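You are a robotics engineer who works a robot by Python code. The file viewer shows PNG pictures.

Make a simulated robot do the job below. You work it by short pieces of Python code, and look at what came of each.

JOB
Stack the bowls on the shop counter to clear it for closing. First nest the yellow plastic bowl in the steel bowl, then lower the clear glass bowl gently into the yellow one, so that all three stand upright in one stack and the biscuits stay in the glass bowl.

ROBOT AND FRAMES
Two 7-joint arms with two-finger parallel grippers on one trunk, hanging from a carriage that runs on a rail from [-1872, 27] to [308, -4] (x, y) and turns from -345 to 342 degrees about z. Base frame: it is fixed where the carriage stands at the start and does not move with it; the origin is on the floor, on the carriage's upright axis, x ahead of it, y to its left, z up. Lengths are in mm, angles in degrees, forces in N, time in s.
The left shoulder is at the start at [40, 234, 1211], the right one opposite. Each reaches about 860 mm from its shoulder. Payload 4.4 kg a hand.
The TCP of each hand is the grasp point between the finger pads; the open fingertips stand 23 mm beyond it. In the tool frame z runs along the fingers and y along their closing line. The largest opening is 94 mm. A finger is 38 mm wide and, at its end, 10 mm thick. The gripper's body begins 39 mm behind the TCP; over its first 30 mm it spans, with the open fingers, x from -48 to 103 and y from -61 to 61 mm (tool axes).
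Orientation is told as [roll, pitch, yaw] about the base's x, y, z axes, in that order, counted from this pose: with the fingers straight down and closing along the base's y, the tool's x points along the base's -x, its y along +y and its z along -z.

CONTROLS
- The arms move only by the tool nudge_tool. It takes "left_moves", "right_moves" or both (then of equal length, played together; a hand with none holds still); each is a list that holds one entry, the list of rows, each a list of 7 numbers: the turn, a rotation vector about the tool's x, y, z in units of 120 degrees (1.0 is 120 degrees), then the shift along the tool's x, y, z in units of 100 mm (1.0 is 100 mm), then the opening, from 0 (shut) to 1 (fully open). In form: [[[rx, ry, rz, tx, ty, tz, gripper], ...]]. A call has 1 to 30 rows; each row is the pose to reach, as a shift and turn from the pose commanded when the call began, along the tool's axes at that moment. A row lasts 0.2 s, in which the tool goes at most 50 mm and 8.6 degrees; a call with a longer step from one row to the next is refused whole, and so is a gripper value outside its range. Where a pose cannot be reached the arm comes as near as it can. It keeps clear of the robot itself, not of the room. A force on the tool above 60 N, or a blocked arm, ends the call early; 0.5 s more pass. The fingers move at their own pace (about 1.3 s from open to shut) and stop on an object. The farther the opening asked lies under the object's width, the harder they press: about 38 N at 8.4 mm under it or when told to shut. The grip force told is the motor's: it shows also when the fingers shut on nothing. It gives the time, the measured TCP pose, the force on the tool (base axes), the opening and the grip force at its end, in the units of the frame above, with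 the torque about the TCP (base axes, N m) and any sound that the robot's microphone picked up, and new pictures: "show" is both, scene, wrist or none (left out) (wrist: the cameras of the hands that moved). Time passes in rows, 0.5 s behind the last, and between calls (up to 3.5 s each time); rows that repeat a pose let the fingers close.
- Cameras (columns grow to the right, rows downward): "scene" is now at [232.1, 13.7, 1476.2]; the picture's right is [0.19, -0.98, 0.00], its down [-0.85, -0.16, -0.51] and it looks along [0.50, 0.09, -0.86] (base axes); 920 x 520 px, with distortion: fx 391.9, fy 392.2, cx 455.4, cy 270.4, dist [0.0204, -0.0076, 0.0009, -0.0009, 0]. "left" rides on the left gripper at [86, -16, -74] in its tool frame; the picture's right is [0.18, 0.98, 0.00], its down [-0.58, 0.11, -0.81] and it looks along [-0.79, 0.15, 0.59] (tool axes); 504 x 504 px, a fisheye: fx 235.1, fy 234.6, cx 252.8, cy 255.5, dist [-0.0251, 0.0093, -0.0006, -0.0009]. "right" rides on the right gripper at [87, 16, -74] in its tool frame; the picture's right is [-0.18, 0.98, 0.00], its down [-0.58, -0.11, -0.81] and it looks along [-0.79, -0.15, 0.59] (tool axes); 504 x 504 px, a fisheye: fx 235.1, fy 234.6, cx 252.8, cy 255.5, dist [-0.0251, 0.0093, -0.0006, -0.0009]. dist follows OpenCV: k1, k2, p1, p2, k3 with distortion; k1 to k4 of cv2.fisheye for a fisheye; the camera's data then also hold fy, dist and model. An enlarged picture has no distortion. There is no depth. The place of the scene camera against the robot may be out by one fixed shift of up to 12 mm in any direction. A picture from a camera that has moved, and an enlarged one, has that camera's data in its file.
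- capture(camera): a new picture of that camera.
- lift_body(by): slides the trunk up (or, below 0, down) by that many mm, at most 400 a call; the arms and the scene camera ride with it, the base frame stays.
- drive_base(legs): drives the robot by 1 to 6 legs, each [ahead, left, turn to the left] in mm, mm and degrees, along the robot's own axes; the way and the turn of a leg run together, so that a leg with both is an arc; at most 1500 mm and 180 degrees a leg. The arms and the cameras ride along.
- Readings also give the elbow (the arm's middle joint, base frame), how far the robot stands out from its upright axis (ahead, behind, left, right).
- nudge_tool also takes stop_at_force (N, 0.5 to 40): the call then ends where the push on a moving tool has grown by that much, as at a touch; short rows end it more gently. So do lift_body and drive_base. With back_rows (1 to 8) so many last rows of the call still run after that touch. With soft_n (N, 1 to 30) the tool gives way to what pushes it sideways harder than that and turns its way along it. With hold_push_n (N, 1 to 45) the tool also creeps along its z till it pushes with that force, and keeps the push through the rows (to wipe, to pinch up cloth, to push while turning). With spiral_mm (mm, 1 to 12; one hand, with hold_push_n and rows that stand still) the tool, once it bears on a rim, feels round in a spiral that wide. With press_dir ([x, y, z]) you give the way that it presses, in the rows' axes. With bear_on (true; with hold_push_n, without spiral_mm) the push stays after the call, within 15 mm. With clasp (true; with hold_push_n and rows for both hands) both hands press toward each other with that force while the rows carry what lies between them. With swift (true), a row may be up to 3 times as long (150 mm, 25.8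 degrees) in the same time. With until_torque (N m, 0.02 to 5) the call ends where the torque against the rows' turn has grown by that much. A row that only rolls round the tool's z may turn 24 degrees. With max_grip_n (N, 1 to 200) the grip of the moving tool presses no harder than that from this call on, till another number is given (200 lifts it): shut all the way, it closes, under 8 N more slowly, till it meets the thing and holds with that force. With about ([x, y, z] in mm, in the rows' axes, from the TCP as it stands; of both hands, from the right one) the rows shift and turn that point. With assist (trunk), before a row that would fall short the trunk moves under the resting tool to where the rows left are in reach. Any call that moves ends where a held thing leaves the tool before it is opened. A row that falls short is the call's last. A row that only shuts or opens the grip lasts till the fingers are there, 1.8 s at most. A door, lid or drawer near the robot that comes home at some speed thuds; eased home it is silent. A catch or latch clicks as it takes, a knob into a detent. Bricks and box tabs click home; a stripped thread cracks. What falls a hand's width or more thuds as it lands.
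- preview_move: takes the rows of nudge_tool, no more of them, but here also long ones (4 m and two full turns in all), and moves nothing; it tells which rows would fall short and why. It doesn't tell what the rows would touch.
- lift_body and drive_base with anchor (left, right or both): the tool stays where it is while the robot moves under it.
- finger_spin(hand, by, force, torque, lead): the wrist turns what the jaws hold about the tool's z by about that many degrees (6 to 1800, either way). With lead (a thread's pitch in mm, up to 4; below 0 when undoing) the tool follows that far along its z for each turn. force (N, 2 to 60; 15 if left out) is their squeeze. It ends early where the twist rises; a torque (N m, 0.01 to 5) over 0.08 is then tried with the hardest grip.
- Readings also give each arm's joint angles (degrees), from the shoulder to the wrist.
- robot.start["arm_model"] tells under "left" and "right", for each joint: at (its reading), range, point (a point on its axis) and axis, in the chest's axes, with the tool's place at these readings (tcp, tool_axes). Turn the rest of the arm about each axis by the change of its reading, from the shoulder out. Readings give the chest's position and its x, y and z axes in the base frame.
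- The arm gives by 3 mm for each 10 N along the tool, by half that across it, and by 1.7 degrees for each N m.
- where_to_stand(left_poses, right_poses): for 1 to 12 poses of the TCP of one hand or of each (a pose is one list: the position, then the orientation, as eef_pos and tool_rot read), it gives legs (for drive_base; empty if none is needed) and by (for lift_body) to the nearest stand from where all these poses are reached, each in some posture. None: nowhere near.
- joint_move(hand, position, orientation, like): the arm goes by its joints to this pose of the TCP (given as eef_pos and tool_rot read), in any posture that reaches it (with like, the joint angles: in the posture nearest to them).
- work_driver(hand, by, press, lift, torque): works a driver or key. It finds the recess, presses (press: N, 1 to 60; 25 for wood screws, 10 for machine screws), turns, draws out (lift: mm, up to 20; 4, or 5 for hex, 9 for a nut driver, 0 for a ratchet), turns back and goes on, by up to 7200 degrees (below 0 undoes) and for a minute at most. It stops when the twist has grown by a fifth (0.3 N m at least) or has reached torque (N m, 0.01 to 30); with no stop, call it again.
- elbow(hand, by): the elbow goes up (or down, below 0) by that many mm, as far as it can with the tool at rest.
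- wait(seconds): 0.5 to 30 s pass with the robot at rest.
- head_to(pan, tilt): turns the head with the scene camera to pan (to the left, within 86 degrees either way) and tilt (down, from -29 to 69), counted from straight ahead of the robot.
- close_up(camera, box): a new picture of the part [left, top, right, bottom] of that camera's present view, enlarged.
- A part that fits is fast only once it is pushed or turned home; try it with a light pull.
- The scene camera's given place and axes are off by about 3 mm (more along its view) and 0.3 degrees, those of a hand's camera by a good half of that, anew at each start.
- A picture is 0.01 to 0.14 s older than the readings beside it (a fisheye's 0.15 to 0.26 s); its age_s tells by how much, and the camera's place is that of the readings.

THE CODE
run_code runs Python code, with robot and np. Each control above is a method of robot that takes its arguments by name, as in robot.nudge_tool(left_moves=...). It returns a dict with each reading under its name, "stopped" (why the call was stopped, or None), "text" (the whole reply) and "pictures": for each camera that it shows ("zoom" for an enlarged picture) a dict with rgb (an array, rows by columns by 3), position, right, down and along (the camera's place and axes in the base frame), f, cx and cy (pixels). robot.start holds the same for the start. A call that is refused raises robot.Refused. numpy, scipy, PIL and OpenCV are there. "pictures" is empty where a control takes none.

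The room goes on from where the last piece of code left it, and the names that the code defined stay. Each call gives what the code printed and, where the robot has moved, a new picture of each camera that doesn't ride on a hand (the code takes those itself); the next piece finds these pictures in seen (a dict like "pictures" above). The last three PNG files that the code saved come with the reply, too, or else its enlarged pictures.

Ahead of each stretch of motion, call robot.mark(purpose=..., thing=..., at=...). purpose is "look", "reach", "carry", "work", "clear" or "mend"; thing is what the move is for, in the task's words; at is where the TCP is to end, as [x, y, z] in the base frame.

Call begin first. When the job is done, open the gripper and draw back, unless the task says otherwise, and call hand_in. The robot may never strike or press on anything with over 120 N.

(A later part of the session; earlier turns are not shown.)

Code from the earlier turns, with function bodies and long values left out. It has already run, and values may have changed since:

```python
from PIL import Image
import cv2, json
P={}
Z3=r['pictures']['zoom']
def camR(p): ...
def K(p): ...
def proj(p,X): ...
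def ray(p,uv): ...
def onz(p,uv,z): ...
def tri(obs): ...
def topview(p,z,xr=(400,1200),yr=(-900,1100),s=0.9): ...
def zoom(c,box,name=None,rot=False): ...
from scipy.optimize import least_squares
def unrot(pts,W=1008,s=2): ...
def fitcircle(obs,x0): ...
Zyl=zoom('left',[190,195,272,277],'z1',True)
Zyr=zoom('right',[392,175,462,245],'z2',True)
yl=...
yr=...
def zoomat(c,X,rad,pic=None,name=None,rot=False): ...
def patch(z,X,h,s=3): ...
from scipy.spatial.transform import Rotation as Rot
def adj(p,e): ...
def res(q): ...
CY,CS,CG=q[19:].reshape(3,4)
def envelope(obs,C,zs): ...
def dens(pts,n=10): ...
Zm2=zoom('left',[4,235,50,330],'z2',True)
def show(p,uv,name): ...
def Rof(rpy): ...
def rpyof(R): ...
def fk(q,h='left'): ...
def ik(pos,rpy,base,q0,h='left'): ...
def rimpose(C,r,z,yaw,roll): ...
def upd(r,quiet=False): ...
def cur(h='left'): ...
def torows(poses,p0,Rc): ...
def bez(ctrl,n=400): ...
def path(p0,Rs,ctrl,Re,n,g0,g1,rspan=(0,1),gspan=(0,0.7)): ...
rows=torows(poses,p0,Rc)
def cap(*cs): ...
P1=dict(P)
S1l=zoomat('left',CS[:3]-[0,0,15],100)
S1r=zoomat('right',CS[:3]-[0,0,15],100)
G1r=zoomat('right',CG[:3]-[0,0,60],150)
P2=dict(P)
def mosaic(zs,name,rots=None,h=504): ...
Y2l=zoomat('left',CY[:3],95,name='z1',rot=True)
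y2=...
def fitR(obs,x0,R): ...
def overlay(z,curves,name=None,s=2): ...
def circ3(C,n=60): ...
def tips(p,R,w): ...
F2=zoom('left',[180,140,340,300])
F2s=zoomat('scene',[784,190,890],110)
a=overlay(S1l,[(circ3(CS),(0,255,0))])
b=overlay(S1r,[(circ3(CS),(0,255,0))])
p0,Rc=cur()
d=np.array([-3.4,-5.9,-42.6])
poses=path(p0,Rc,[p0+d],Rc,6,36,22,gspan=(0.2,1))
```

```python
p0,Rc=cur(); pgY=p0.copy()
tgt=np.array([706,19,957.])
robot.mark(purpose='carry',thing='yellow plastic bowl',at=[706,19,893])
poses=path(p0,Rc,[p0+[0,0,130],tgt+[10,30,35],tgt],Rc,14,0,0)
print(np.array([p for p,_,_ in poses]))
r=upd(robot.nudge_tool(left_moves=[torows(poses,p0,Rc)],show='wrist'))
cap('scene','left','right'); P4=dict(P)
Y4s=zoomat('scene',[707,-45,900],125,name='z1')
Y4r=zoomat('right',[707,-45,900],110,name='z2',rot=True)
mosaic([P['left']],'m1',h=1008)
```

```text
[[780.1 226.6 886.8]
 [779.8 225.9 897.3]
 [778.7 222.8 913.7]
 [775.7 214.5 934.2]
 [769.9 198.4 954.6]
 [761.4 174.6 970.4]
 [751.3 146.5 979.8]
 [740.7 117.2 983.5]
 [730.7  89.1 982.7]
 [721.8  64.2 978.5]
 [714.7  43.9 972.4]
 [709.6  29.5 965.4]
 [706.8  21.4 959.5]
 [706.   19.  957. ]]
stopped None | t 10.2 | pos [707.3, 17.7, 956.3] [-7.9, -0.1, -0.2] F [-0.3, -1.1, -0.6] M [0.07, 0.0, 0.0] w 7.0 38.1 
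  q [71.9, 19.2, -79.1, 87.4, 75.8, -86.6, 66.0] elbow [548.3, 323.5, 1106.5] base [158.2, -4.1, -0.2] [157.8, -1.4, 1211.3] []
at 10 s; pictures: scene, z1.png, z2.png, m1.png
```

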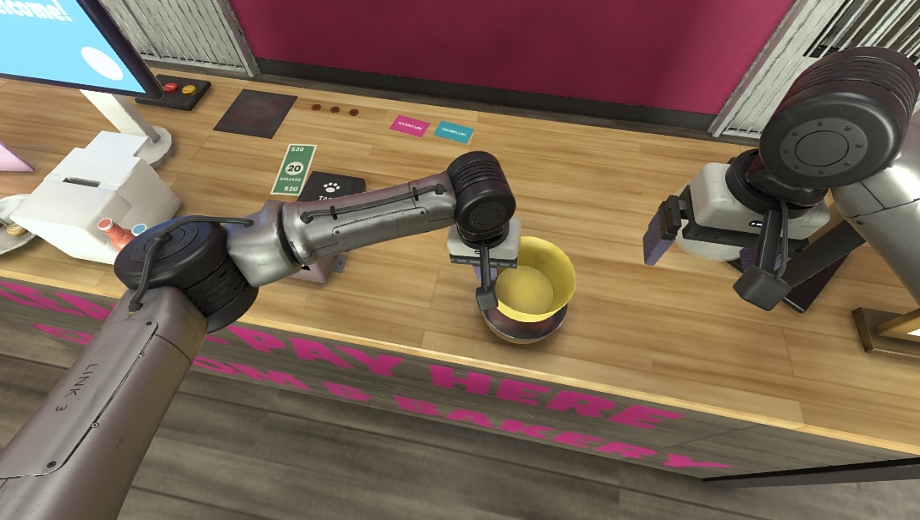

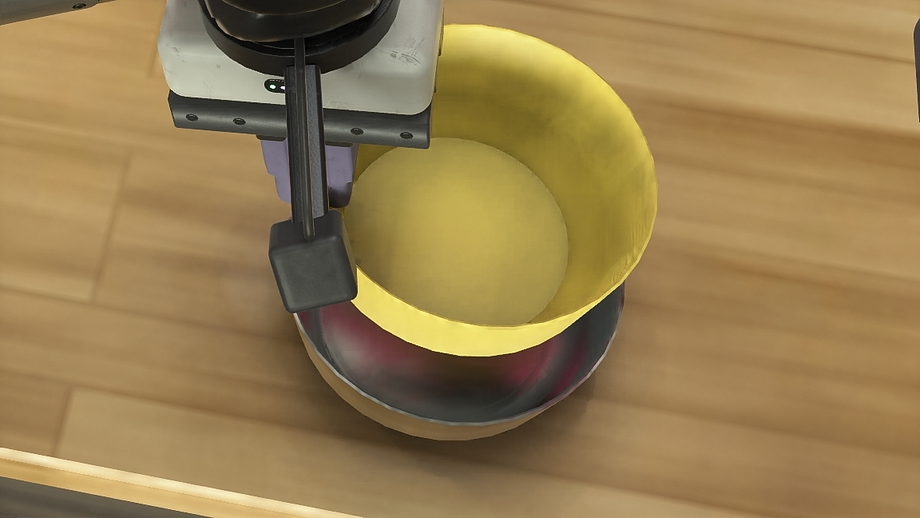

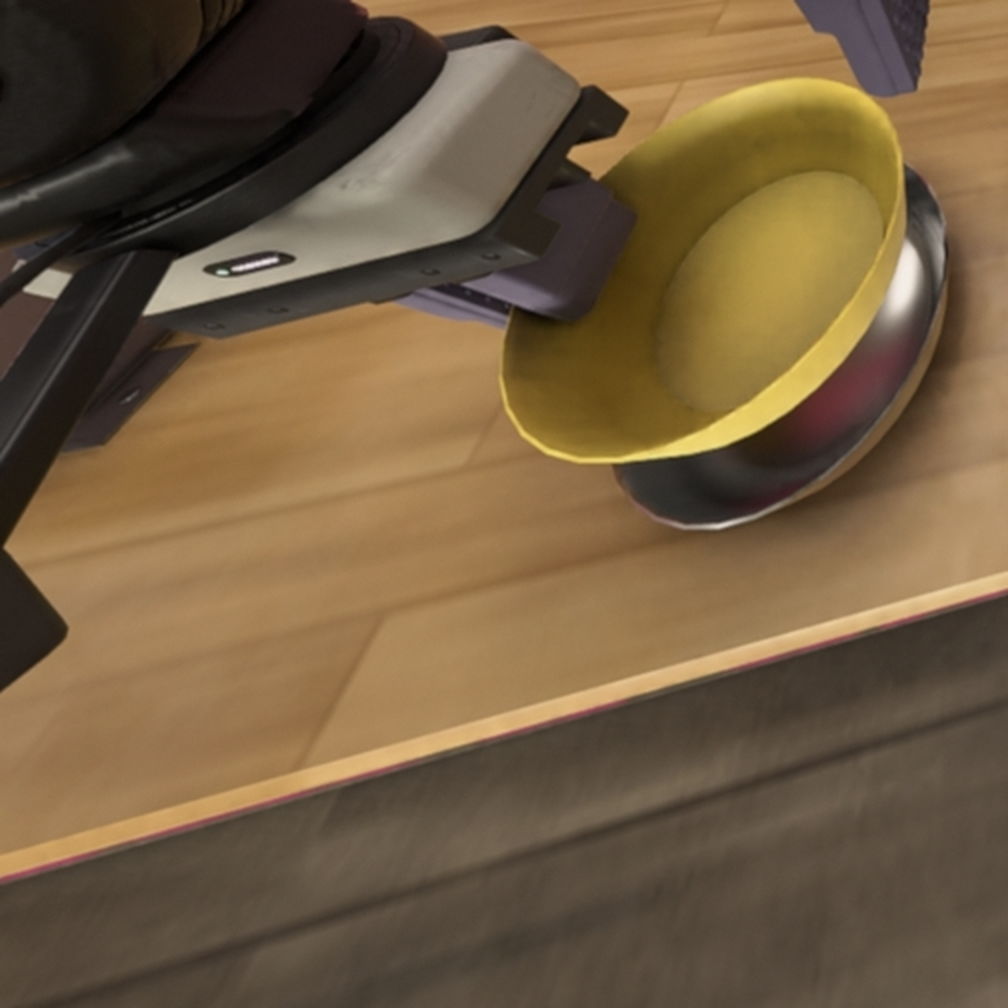

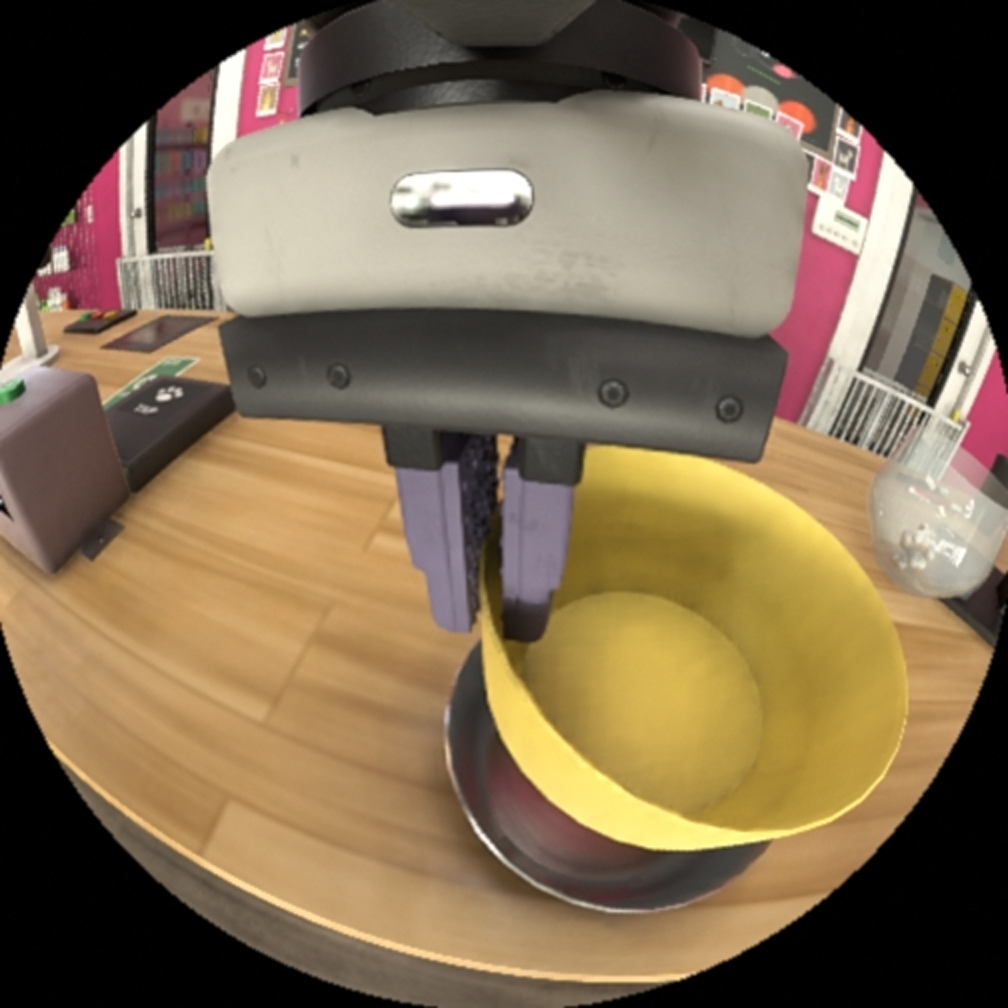

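```python
def onplane(p,uv,c,n):
    d=ray(p,uv); t=((c-p['position'])@n)/(d@n); return p['position']+d*t[:,None]
def nrm(a,b): n=np.array([np.tan(np.radians(a)),np.tan(np.radians(b)),1]); return n/np.linalg.norm(n)
def fit3(obs,x0,tiltw=0.0):
    # obs: (pic,uv,depth below rim,radius)
    def res(q):
        n=nrm(q[3],q[4]); out=[]
        for p,uv,dz,R in obs:
            c=q[:3]-dz*n; out+=list(np.linalg.norm(onplane(p,uv,c,n)-c,axis=1)-R)
        return out+[q[3]*tiltw,q[4]*tiltw]
    s=least_squares(res,np.r_[x0[:3],0,0],loss='soft_l1'); return s.x,np.round(s.fun,1)
yb2=unrot([(141,375),(155,320),(190,287),(235,278),(290,297),(345,352),(378,415),(384,470),(365,530),(310,558),(250,543),(185,490),(150,430)])
print('inner bottom',fitcircle([(Y2l,yb2),(Zyl,unrot([(265,565),(330,502),(400,477),(480,469),(570,482),(660,523),(720,585)]))],[781,158,818,47]))
a_s=[(445,24),(500,28),(550,45),(600,78),(638,123),(656,175),(654,222),(635,268),(600,302),(555,322),(500,330),(440,321),(390,296)]
a_r=unrot([(600,180),(650,136),(720,97),(790,78),(850,86),(888,118),(905,175),(897,235),(865,300),(810,367),(740,417),(670,450),(600,464),(550,455),(512,422),(499,375),(510,315)])
a_l=unrot([(600,447),(740,471),(810,516),(865,577),(900,645),(907,710),(893,762),(855,808),(800,833),(740,838),(680,822)])
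b_l=unrot([(570,602),(620,591),(680,605),(735,645),(762,705),(750,765),(715,805)])
b_r=unrot([(660,330),(680,265),(740,202),(820,172),(865,188),(884,225)])
for obs in ([(Y4s,a_s,0,70.2),(Y4r,a_r,0,70.2),(P4['left'],a_l,0,70.2)],[(P4['left'],a_l,0,70.2),(P4['left'],b_l,58.5,48)],[(Y4r,a_r,0,70.2),(Y4r,b_r,58.5,48)],[(Y4s,a_s,0,70.2)]):
    print(fit3(obs,[707,-49,945]))
s_s=[(295,315),(310,347),(340,380),(380,404),(430,421),(480,424),(530,413),(570,392),(603,358),(621,315),(624,288)]
s_r=unrot([(612,468),(630,500),(660,522),(710,531),(760,518),(820,480),(880,415),(925,340),(948,265),(942,205),(910,168)])
s_l=unrot([(475,645),(452,690),(444,740),(455,795),(490,850),(545,891),(620,912),(690,903),(745,872),(770,846)])
print('steel')
for obs in ([(Y4s,s_s,0,75.7),(Y4r,s_r,0,75.7),(P4['left'],s_l,0,75.7)],[(P4['left'],s_l,0,75.7)],[(Y4r,s_r,0,75.7)],[(Y4s,s_s,0,75.7)]):
    print(fit3(obs,[707,-49,870],10))
p0,Rc=cur(); print('cam in tool',Rc.T@(P4['left']['position']-p0))
```

```text
inner bottom (array([781.4, 157.9, 817.6,  49. ]), array([ 0.4, -0.3, -0.8,  0.1,  0.4, -1.1, -0. , -0.3,  0.3,  0.1, -0.4, -0.1,  0.8, -0.5,  0.2,  0. ,  0.1,  0.2,  0.3,  0.3]))
(array([710.2, -49.7, 948.5,  -0.7,  -2.7]), array([ 2.7,  2. ,  1.3,  0.8,  0.7, -0.2, -1.2, -1.6, -2.2, -2.8, -2.5, -1.7, -1.6, -2. , -1.4, -1.7, -1.1, -1.2, -1.2,  0.2,  2.1,  2.5,  2.5,  0.8,  0.5,
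        0.8,  0.9,  1. ,  0.9,  0.1, -0.2,  0.9,  0.1, -1.1,  0.3,  0.1, -0. , -0.2, -0.3,  0.2,  0. , -0. , -0. ]))
(array([710.3, -50.5, 948.3,  -0.9,  -2.9]), array([-0. ,  0.4, -0.3, -1.2,  0.2, -0. , -0.2, -0.3, -0.3,  0.2,  0.2,  1.5,  0.2, -0.7,  1. ,  1.1,  0.1,  1.5, -0. , -0. ]))
(array([708.8, -50.5, 948.2,  -1. ,  -2.9]), array([-0.7,  0. , -0.3,  0.1, -0.4, -1.1, -0.6,  0.7,  0.7,  0.6, -1.1, -1.2, -0.5,  0. ,  0.6,  0.9,  0.6, -0.8,  0.9,  0.1,  0.1,  0.4,  1.2, -0. , -0. ]))
(array([708.4, -47.3, 955.6,   0.8,  -2.6]), array([ 0.1, -0. , -0.2, -0.1,  0.4,  0.1, -0.3,  0.1,  0.1, -0.2,  0.1,  0.4, -0.3,  0. , -0. ]))
steel
(array([706.3, -49. , 872. ,   0. ,  -0. ]), array([-0.9, -0.1, -0.3, -1.6, -1.9, -2.2, -2.4, -1.9, -1.3, -0.9, -0.8, -0.6, -0.2,  0.3,  1.4,  1.8,  1.3, -0. ,  0.1,  1.6,  1.5, -1.8, -1.3, -0.8,  0.3,
        0.9,  0.9,  0.5,  0.3,  0.1,  0.1,  0.5,  0.1, -0. ]))
(array([705.7, -49.3, 870.1,   0. ,   0. ]), array([-0.3, -0.3,  0.3,  0.6,  0.3, -0.2, -0.4, -0.4, -0.1,  0.6,  0. ,  0. ]))
(array([705.7, -49.1, 869.5,   0. ,   0. ]), array([-0.1, -0.2, -0.1,  0.6,  0.7, -0. , -1.4, -1.1,  0.9,  1.5, -0.9,  0. ,  0. ]))
(array([707.6, -47.9, 873.6,  -0. ,   0. ]), array([-0.8,  0.4,  0.7, -0.1, -0.1, -0.2, -0.3, -0. ,  0.3,  0.1, -0.1, -0. ,  0. ]))
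cam in tool [ 87.  -15.  -73.7]
at 10 s; pictures: none, as the robot has not moved
```

```python
p0,Rc=cur()
d=np.array([-4.5,-2.5,-62.0])
Re=Rot.from_euler('xyz',[2.3,0.7,0],degrees=True).as_matrix()@Rc
poses=path(p0,Rc,[p0+[-4.5,-2.0,-8],p0+[-4.5,-2.5,-25],p0+d],Re,10,0,0,rspan=(0.2,1))
r=upd(robot.nudge_tool(left_moves=[torows(poses,p0,Rc)],stop_at_force=3,show='wrist'))
cap('scene','left','right'); P5=dict(P)
Y5s=zoomat('scene',[707,-40,870],115,name='z1')
Y5r=zoomat('right',[707,-45,870],100,name='z2',rot=True)
mosaic([P['left']],'m1',h=1008)
```

```text
stopped stopped in row 10 (left hand): the force on the tool changed by as much as was asked; the commanded pose now lies on the row's line, as far along as the tool got | t 13.5 | pos [702.5, 16.0, 899.6] [-5.9, 0.4, -0.1] F [0.8, 1.4, -1.1] M [0.06, -0.03, 0.0] w 7.0 38.1 
  q [67.7, 17.8, -81.5, 84.1, 71.8, -83.9, 64.9] elbow [541.1, 315.5, 1079.2] base [158.2, -4.1, -0.2] [157.7, -1.4, 1211.2] []
at 14 s; pictures: scene, z1.png, z2.png, m1.png
```

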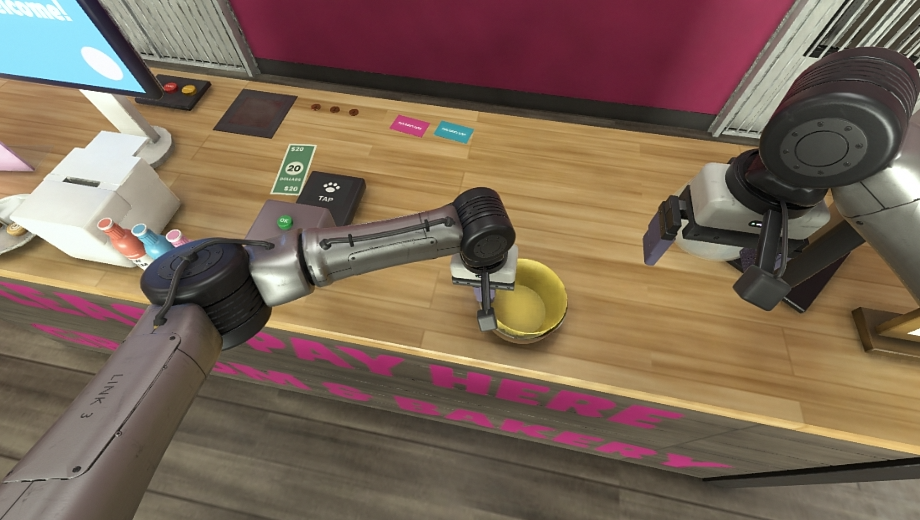

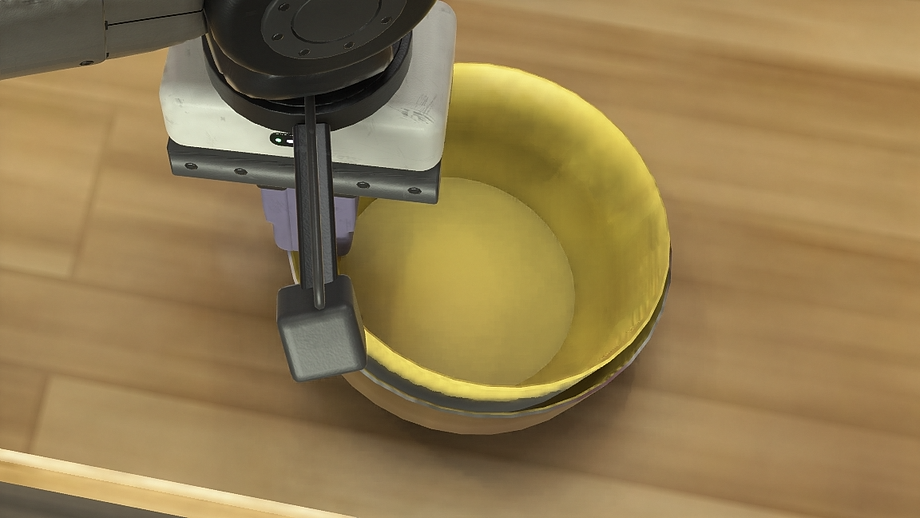

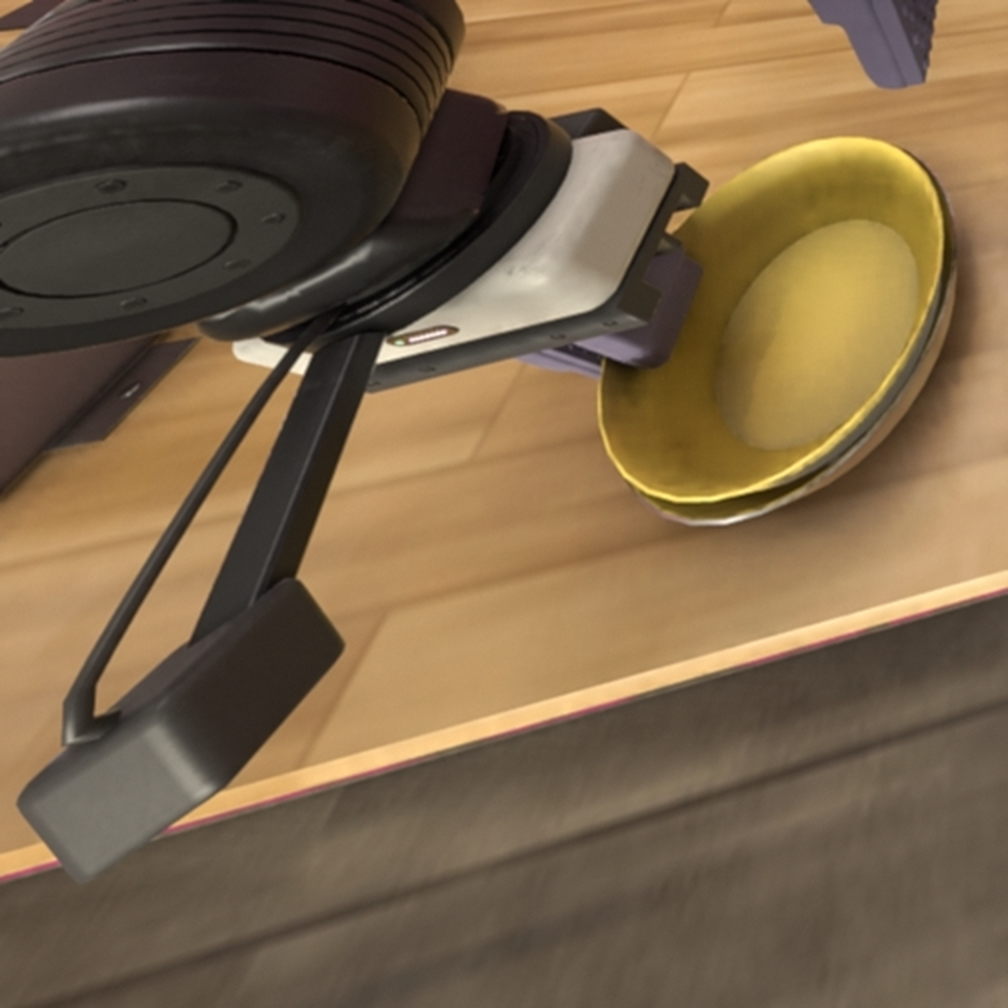

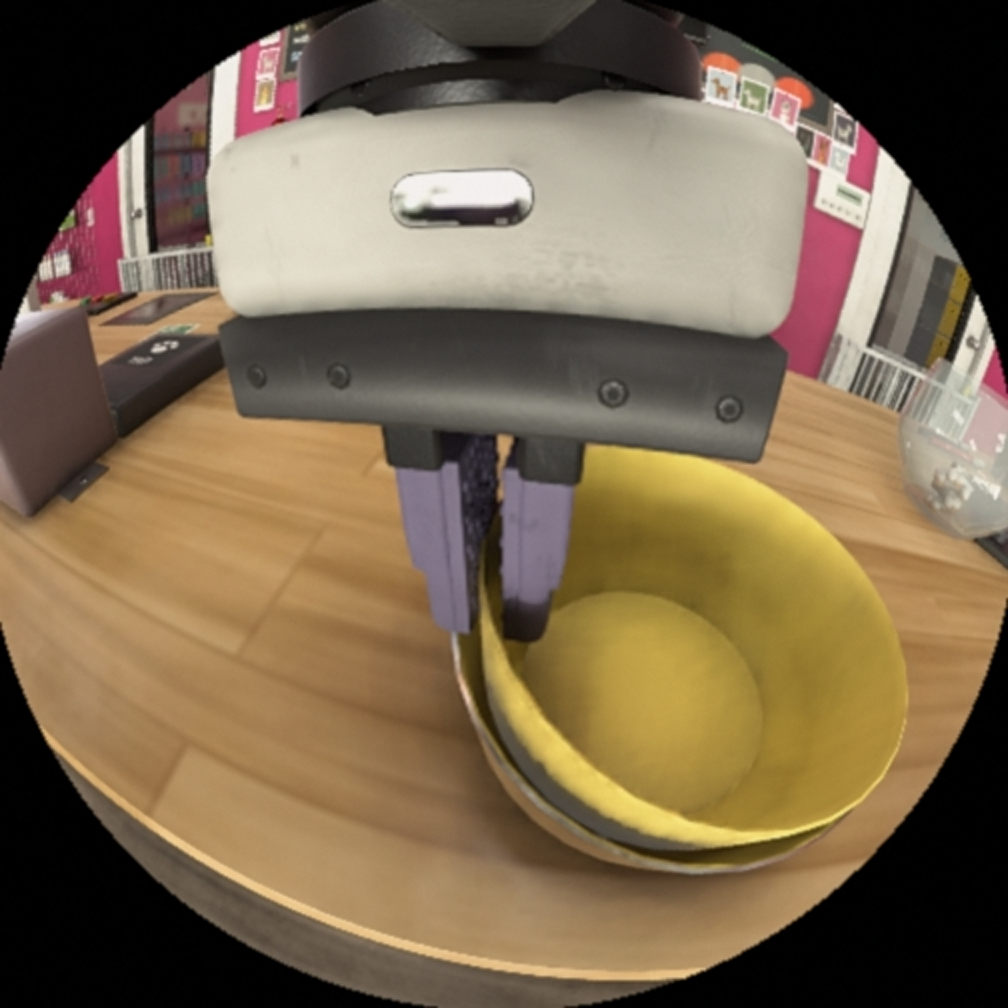

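```python
print(r['text'])
print(fit3([(P5['left'],a_l,0,70.2),(P5['left'],b_l,58.5,49)],[707,-49,890]))
s_l5=unrot([(452,640),(456,680),(473,722),(505,772),(550,815),(610,851),(680,870),(740,872),(790,857),(830,828)])
print(fit3([(P5['left'],s_l5,0,75.7)],[707,-49,870],10))
p0,Rc=cur(); print('cam in tool',Rc.T@(P5['left']['position']-p0)); print(tips(p0,Rc,7))
z=zoom('left',[220,120,320,220],'z1',True)
z=zoomat('scene',[700,20,875],40,name='z2')
```

```text
time_s: 13.5
left_eef_pos: [702.5, 16.0, 899.6]
left_tool_rot: [-5.9, 0.4, -0.1]
left_ft_force: [0.8, 1.4, -1.1]
left_moment: [0.06, -0.03, 0.0]
left_grip_width: 7.0
left_grasp_force: 38.1
left_joint angles: [67.7, 17.8, -81.5, 84.1, 71.8, -83.9, 64.9]
left_elbow: [541.1, 315.5, 1079.2]
right_eef_pos: [668.6, -212.2, 1125.1]
right_tool_rot: [0.0, 0.0, -0.3]
right_ft_force: [-0.6, 0.5, 0.3]
right_moment: [0.0, -0.02, 0.01]
right_grip_width: 94.1
right_grasp_force: 0.0
right_joint angles: [75.4, 39.3, -57.3, 104.8, 84.3, -115.2, 61.0]
right_elbow: [496.2, -455.6, 1149.0]
left joints allow a turn about the tool's z of: [240.0, -110.0]
trunk travel left (down, up): [-349.0, 421.0]
robot x, y, heading: [158.2, -4.1, -0.2]
stands out: [596.0, 94.0, 391.0, 533.0]
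chest position: [157.7, -1.4, 1211.2]
chest axes: [[1.0, -0.0039, -0.0001], [0.0039, 1.0, 0.0], [0.0001, 0.0, 1.0]]
head pan, tilt: [10.7, 59.4]
stopped in row 10 (left hand): the force on the tool changed by as much as was asked; the commanded pose now lies on the row's line, as far along as the tool got
(array([705.6, -50.6, 890.2,   0. ,  -4.5]), array([-0.2,  1. ,  0.1, -1.1,  0.2,  0. ,  0. , -0.1, -0.3,  0.1, -0.1,  0.3, -0.5, -1. ,  0.6,  0.4, -0.8,  0.4,  0. , -0. ]))
(array([707. , -47.6, 872.5,   0. ,  -0. ]), array([-0.2,  0.4,  0. ,  0. , -0.2, -0.2, -0.3,  0.5,  0.5, -0.5,  0. , -0. ]))
cam in tool [ 86.6 -14.8 -74.5]
[[721.3  10.1 876.9]
 [721.3   0.2 878. ]
 [721.3  17.1 876.2]
 [721.3  27.  875.2]
 [683.3  10.2 877.2]
 [683.3   0.2 878.2]
 [683.3  17.2 876.5]
 [683.4  27.1 875.5]]
at 14 s; pictures: z1.png, z2.png
```

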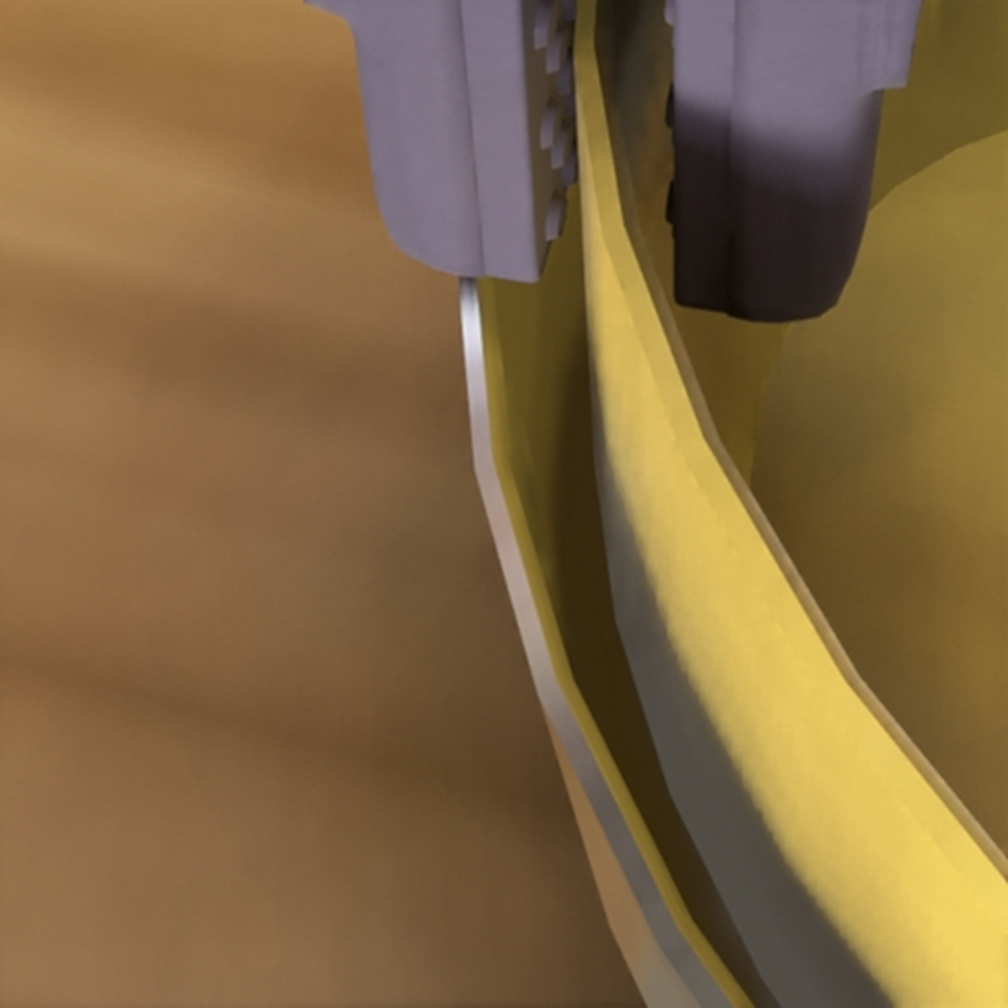

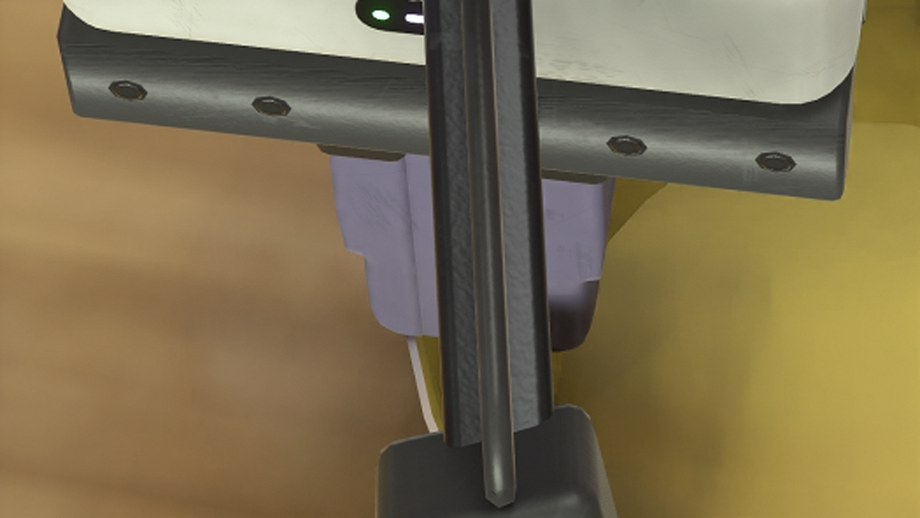

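```python
p0,Rc=cur()
robot.mark(purpose='clear',thing='yellow plastic bowl',at=[775,-70,1020])
r=upd(robot.nudge_tool(left_moves=[torows([(p0,Rc,13),(p0,Rc,26)],p0,Rc)],show='wrist'))
print([l for l in r['text'].split('\n') if 'sound' in l or 'heard' in l])
cap('scene','left','right'); P6=dict(P)
Y6s=zoomat('scene',[707,-40,870],115,name='z1')
mosaic([P['left'],P['right']],'m1',h=1008)
```

```text
stopped None | t 14.9 | pos [702.6, 16.0, 899.6] [-5.8, 0.4, -0.1] F [0.6, 0.1, 0.1] M [0.03, 0.01, -0.03] w 26.0 0.1 
  q [67.7, 17.7, -81.6, 84.1, 71.7, -83.9, 64.9] elbow [541.4, 315.5, 1076.6] base [158.2, -4.1, -0.2] [157.8, -1.5, 1211.3] [('left_mean force', [-0.19, 0.0, -0.22]), ('right_mean force', [-0.05, -0.09, -0.1])]
[]
at 15 s; pictures: scene, z1.png
```

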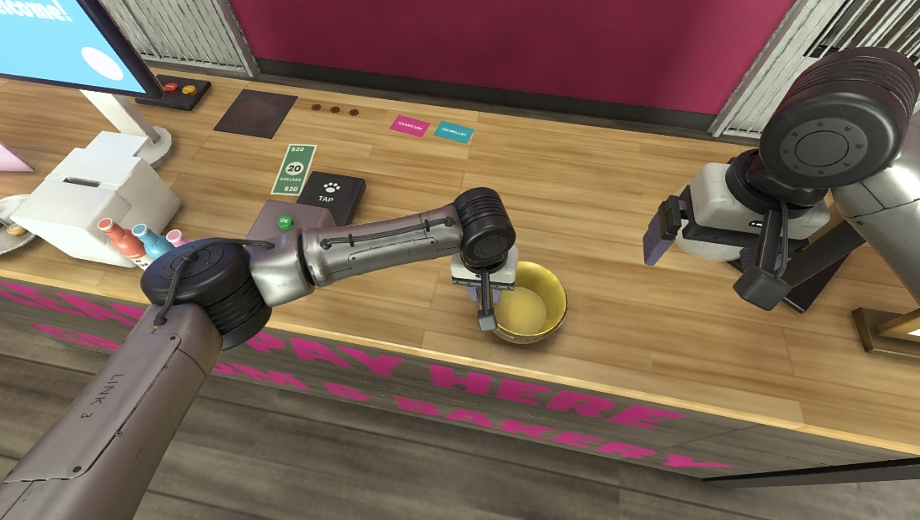

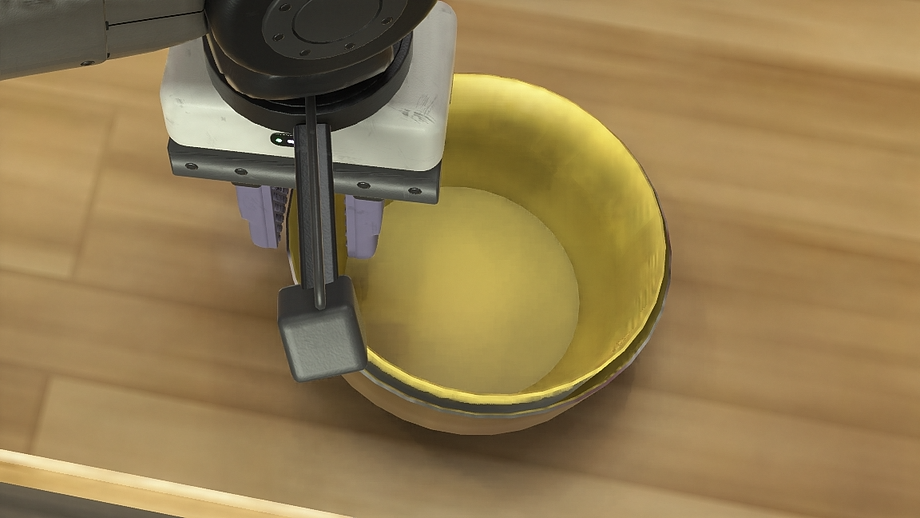

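```python
mosaic([P6['left']],'z1',h=1008)
Y6r=zoomat('right',[707,-45,870],85,name='z2',rot=True)
mosaic([P6['right']],'z3',h=1008)
p0,Rc=cur()
tgt=np.array([775,-55,1020.])
poses=path(p0,Rc,[p0+[0,3,110],tgt],Rof([5,0,-5]),10,26,40,rspan=(0.25,1),gspan=(0.3,1))
rows=torows(poses,p0,Rc); print(np.array([p for p,_,_ in poses]))
print(robot.preview_move(left_moves=[rows])['text'])
```

```text
[[ 702.6   16.1  903.9]
 [ 703.1   16.   916.5]
 [ 705.    14.6  936. ]
 [ 710.    10.   959.8]
 [ 719.9    0.5  983.4]
 [ 734.3  -13.8 1001.6]
 [ 750.   -29.5 1012.4]
 [ 763.3  -43.  1017.5]
 [ 772.   -51.9 1019.5]
 [ 775.   -55.  1020. ]]
every row is in reach
at 15 s; pictures: scene, z1.png, z2.png, z3.png
```

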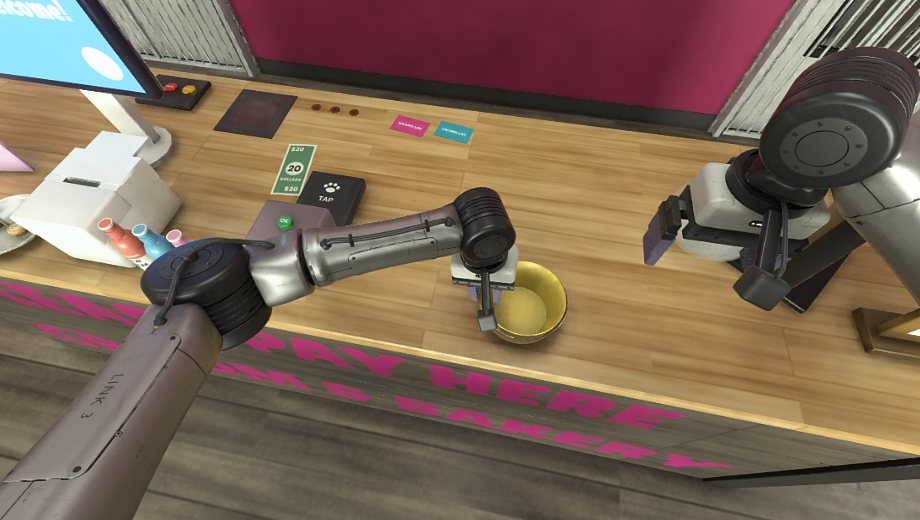

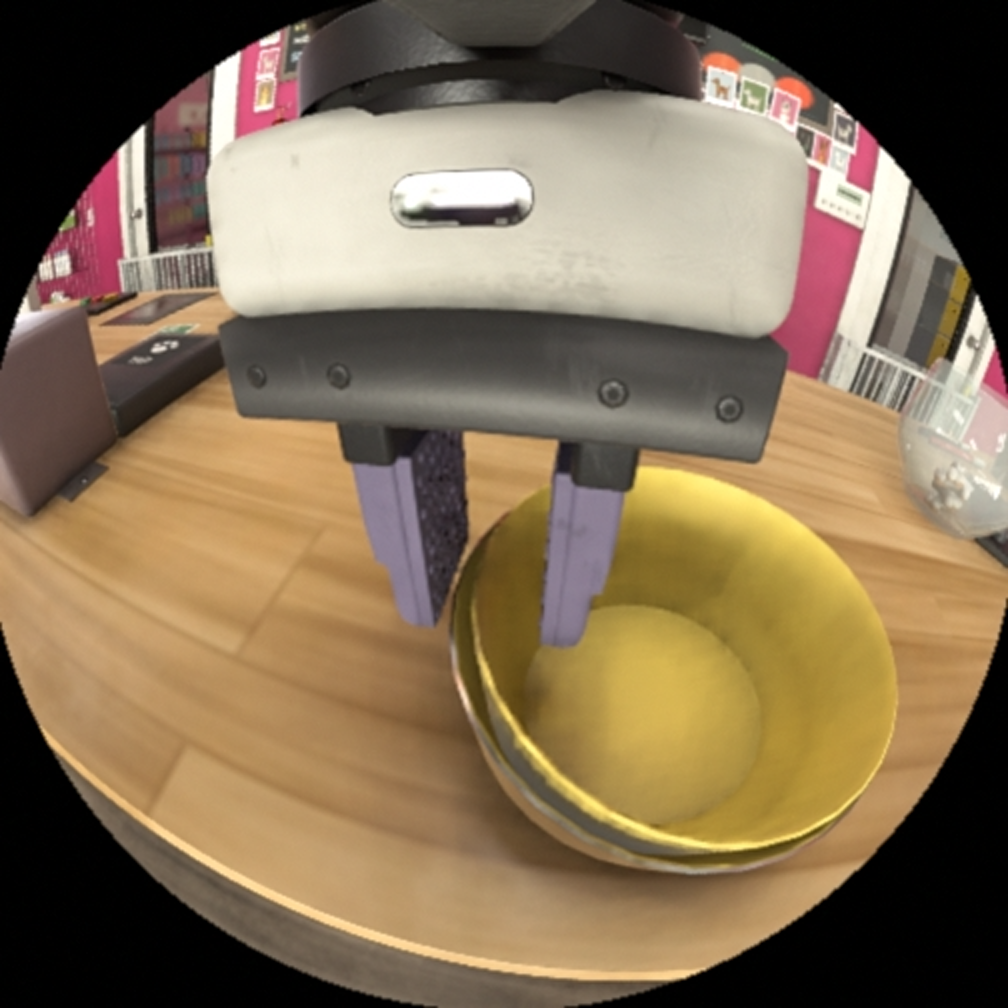

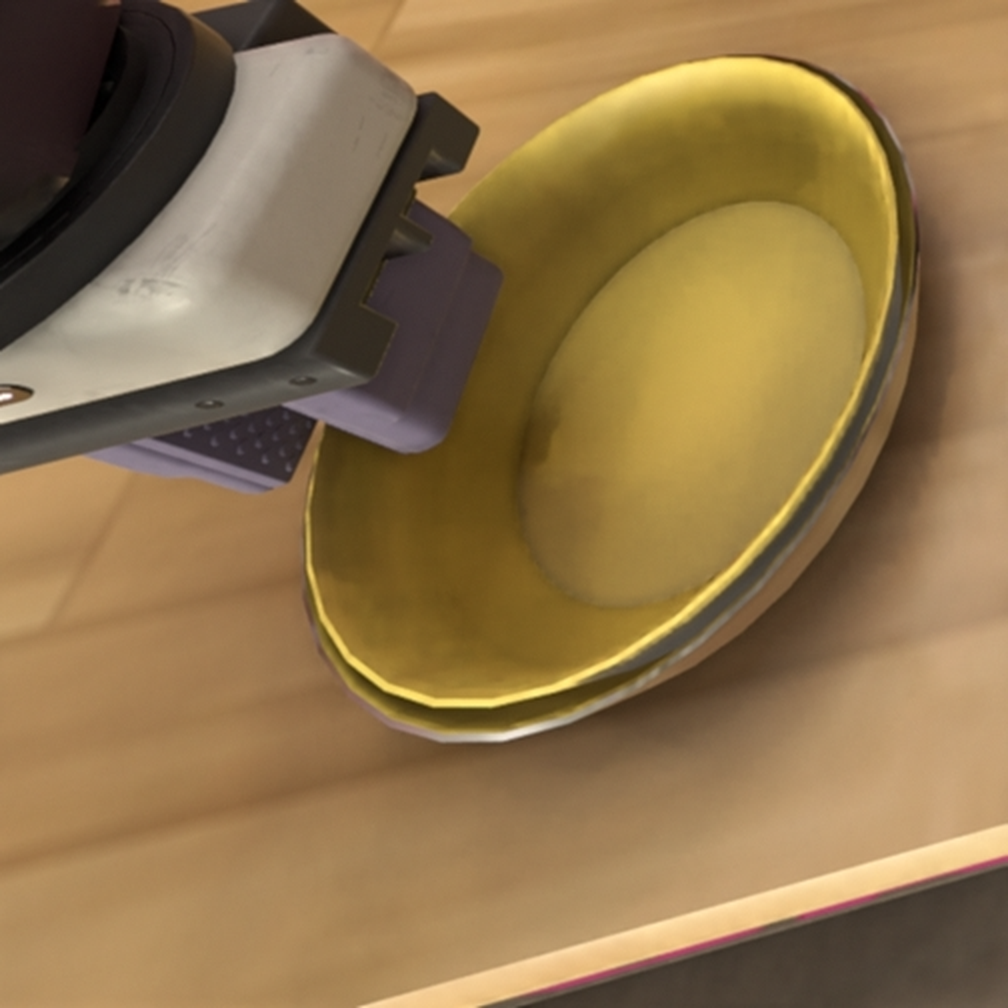

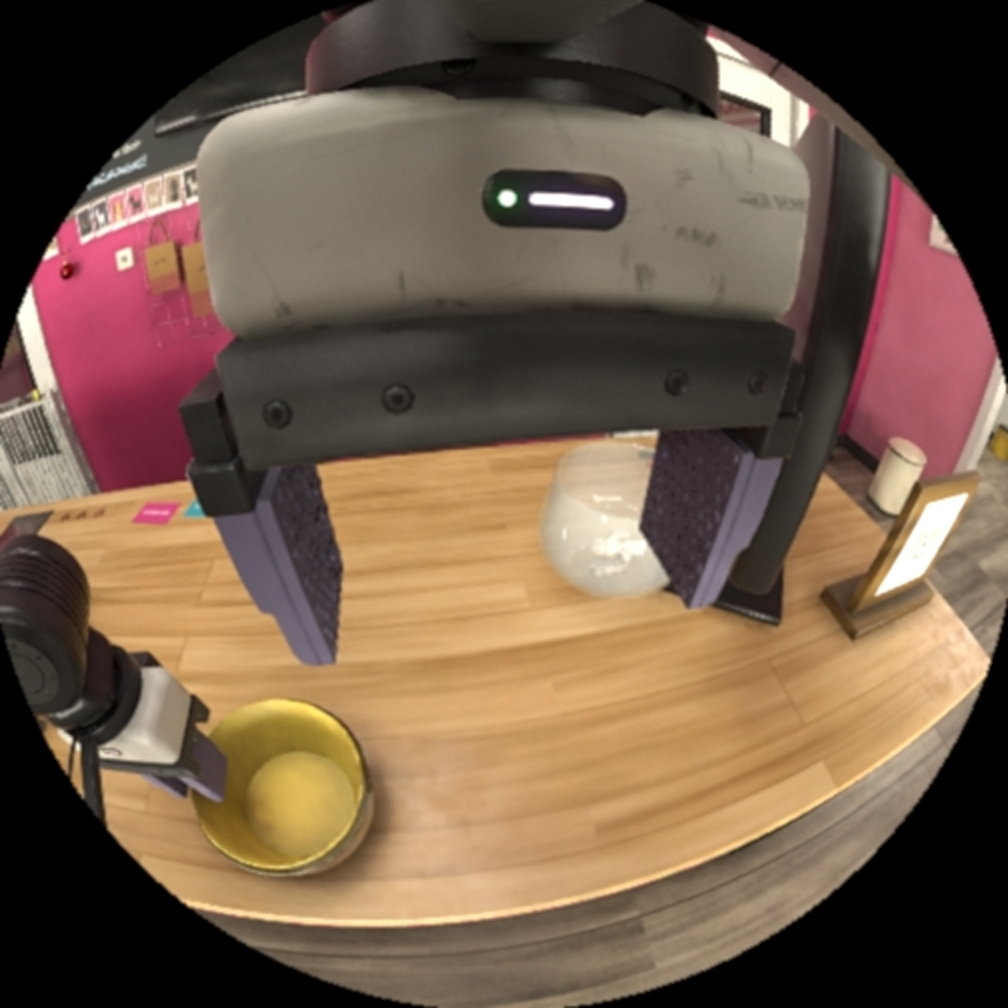

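```python
a6=unrot([(655,466),(720,481),(785,515),(840,565),(880,628),(897,695),(885,757),(850,808),(790,842),(720,852),(650,835),(585,797),(520,732),(483,665),(471,600),(485,545),(530,497)])
b6=unrot([(600,607),(650,605),(700,625),(745,668),(761,720),(748,770),(705,812)])
a6r=unrot([(455,210),(540,135),(630,80),(720,57),(800,66),(860,104),(893,170),(900,250),(880,350),(835,455),(760,550),(680,625),(580,682),(500,705),(435,706),(380,688),(335,648),(310,585),(305,520),(318,445)])
b6r=unrot([(520,490),(540,405),(600,312),(680,232),(760,202),(825,220),(860,285),(630,607),(560,585)])
print(fit3([(P6['left'],a6,0,70.2),(P6['left'],b6,58.5,49)],[707,-49,880]))
print(fit3([(Y6r,a6r,0,70.2),(Y6r,b6r,58.5,49)],[707,-49,880]))
for uv in [(733,582),(772,592),(835,140),(890,175),(830,450)]: show(P6['right'],unrot([uv]),str(uv))
print(tri([(Zm2,unrot([(805,965)])[0]),(Z3,(100,303)),(P6['right'],unrot([(733,582)])[0])]))
r=upd(robot.nudge_tool(left_moves=[rows],show='wrist'))
cap('scene','left','right'); P7=dict(P)
Y7s=zoomat('scene',[707,-48,870],100,name='z1')
mosaic([P7['left']],'z2',h=1008)
G7l=zoomat('left',CG[:3]-[0,0,45],115,name='z3',rot=True)
```

```text
(array([705. , -48.6, 882. ,  -0.4,  -1.1]), array([ 0.4,  0.1, -1. , -1.9, -1.1,  0.7,  0.5,  0.4,  0. ,  0.2, -0.2, -0.7, -0.4,  0.4,  1.1,  0.9, -0.6, -0.2,  0.6,  0.5,  1.5,  1.1, -0.1, -0.1, -0. ,
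       -0. ]))
(array([702.8, -52.8, 883.6,   0.8,   0.5]), array([ 0.3, -0.1,  0.8,  0.1, -0.4,  0. , -0.2, -0.1,  0.2,  1.3,  0.2,  0.2, -0.3, -0.5, -0.4, -0.1,  0.2,  0.3,  0.5,  0.6,  0.2, -0.6, -3.1, -0.6,  0.3,
       -0.4, -2.2, -1.1, -0.9,  0. ,  0. ]))
(733, 582) from [ 583.7 -195.7 1197.8] az -49.6 slope -0.86
(772, 592) from [ 583.7 -195.7 1197.8] az -56.0 slope -0.828
(835, 140) from [ 583.7 -195.7 1197.8] az -48.6 slope 0.23
(890, 175) from [ 583.7 -195.7 1197.8] az -55.1 slope 0.19
(830, 450) from [ 583.7 -195.7 1197.8] az -55.3 slope -0.402
(array([ 749. , -387.5,  979.5]), [array([-1.1, -0.1]), array([-1.9, -0.4]), array([1.1, 0.1])])
stopped None | t 17.3 | pos [773.1, -54.4, 1018.5] [4.9, 0.4, -4.9] F [-0.6, -0.7, -0.6] M [0.02, -0.01, -0.04] w 40.0 0.1 
  q [82.3, -2.2, -80.5, 55.2, 75.3, -97.6, 51.4] elbow [571.2, 183.7, 1164.9] base [158.2, -4.1, -0.2] [157.8, -1.6, 1211.3] []
at 17 s; pictures: scene, z1.png, z2.png, z3.png
```

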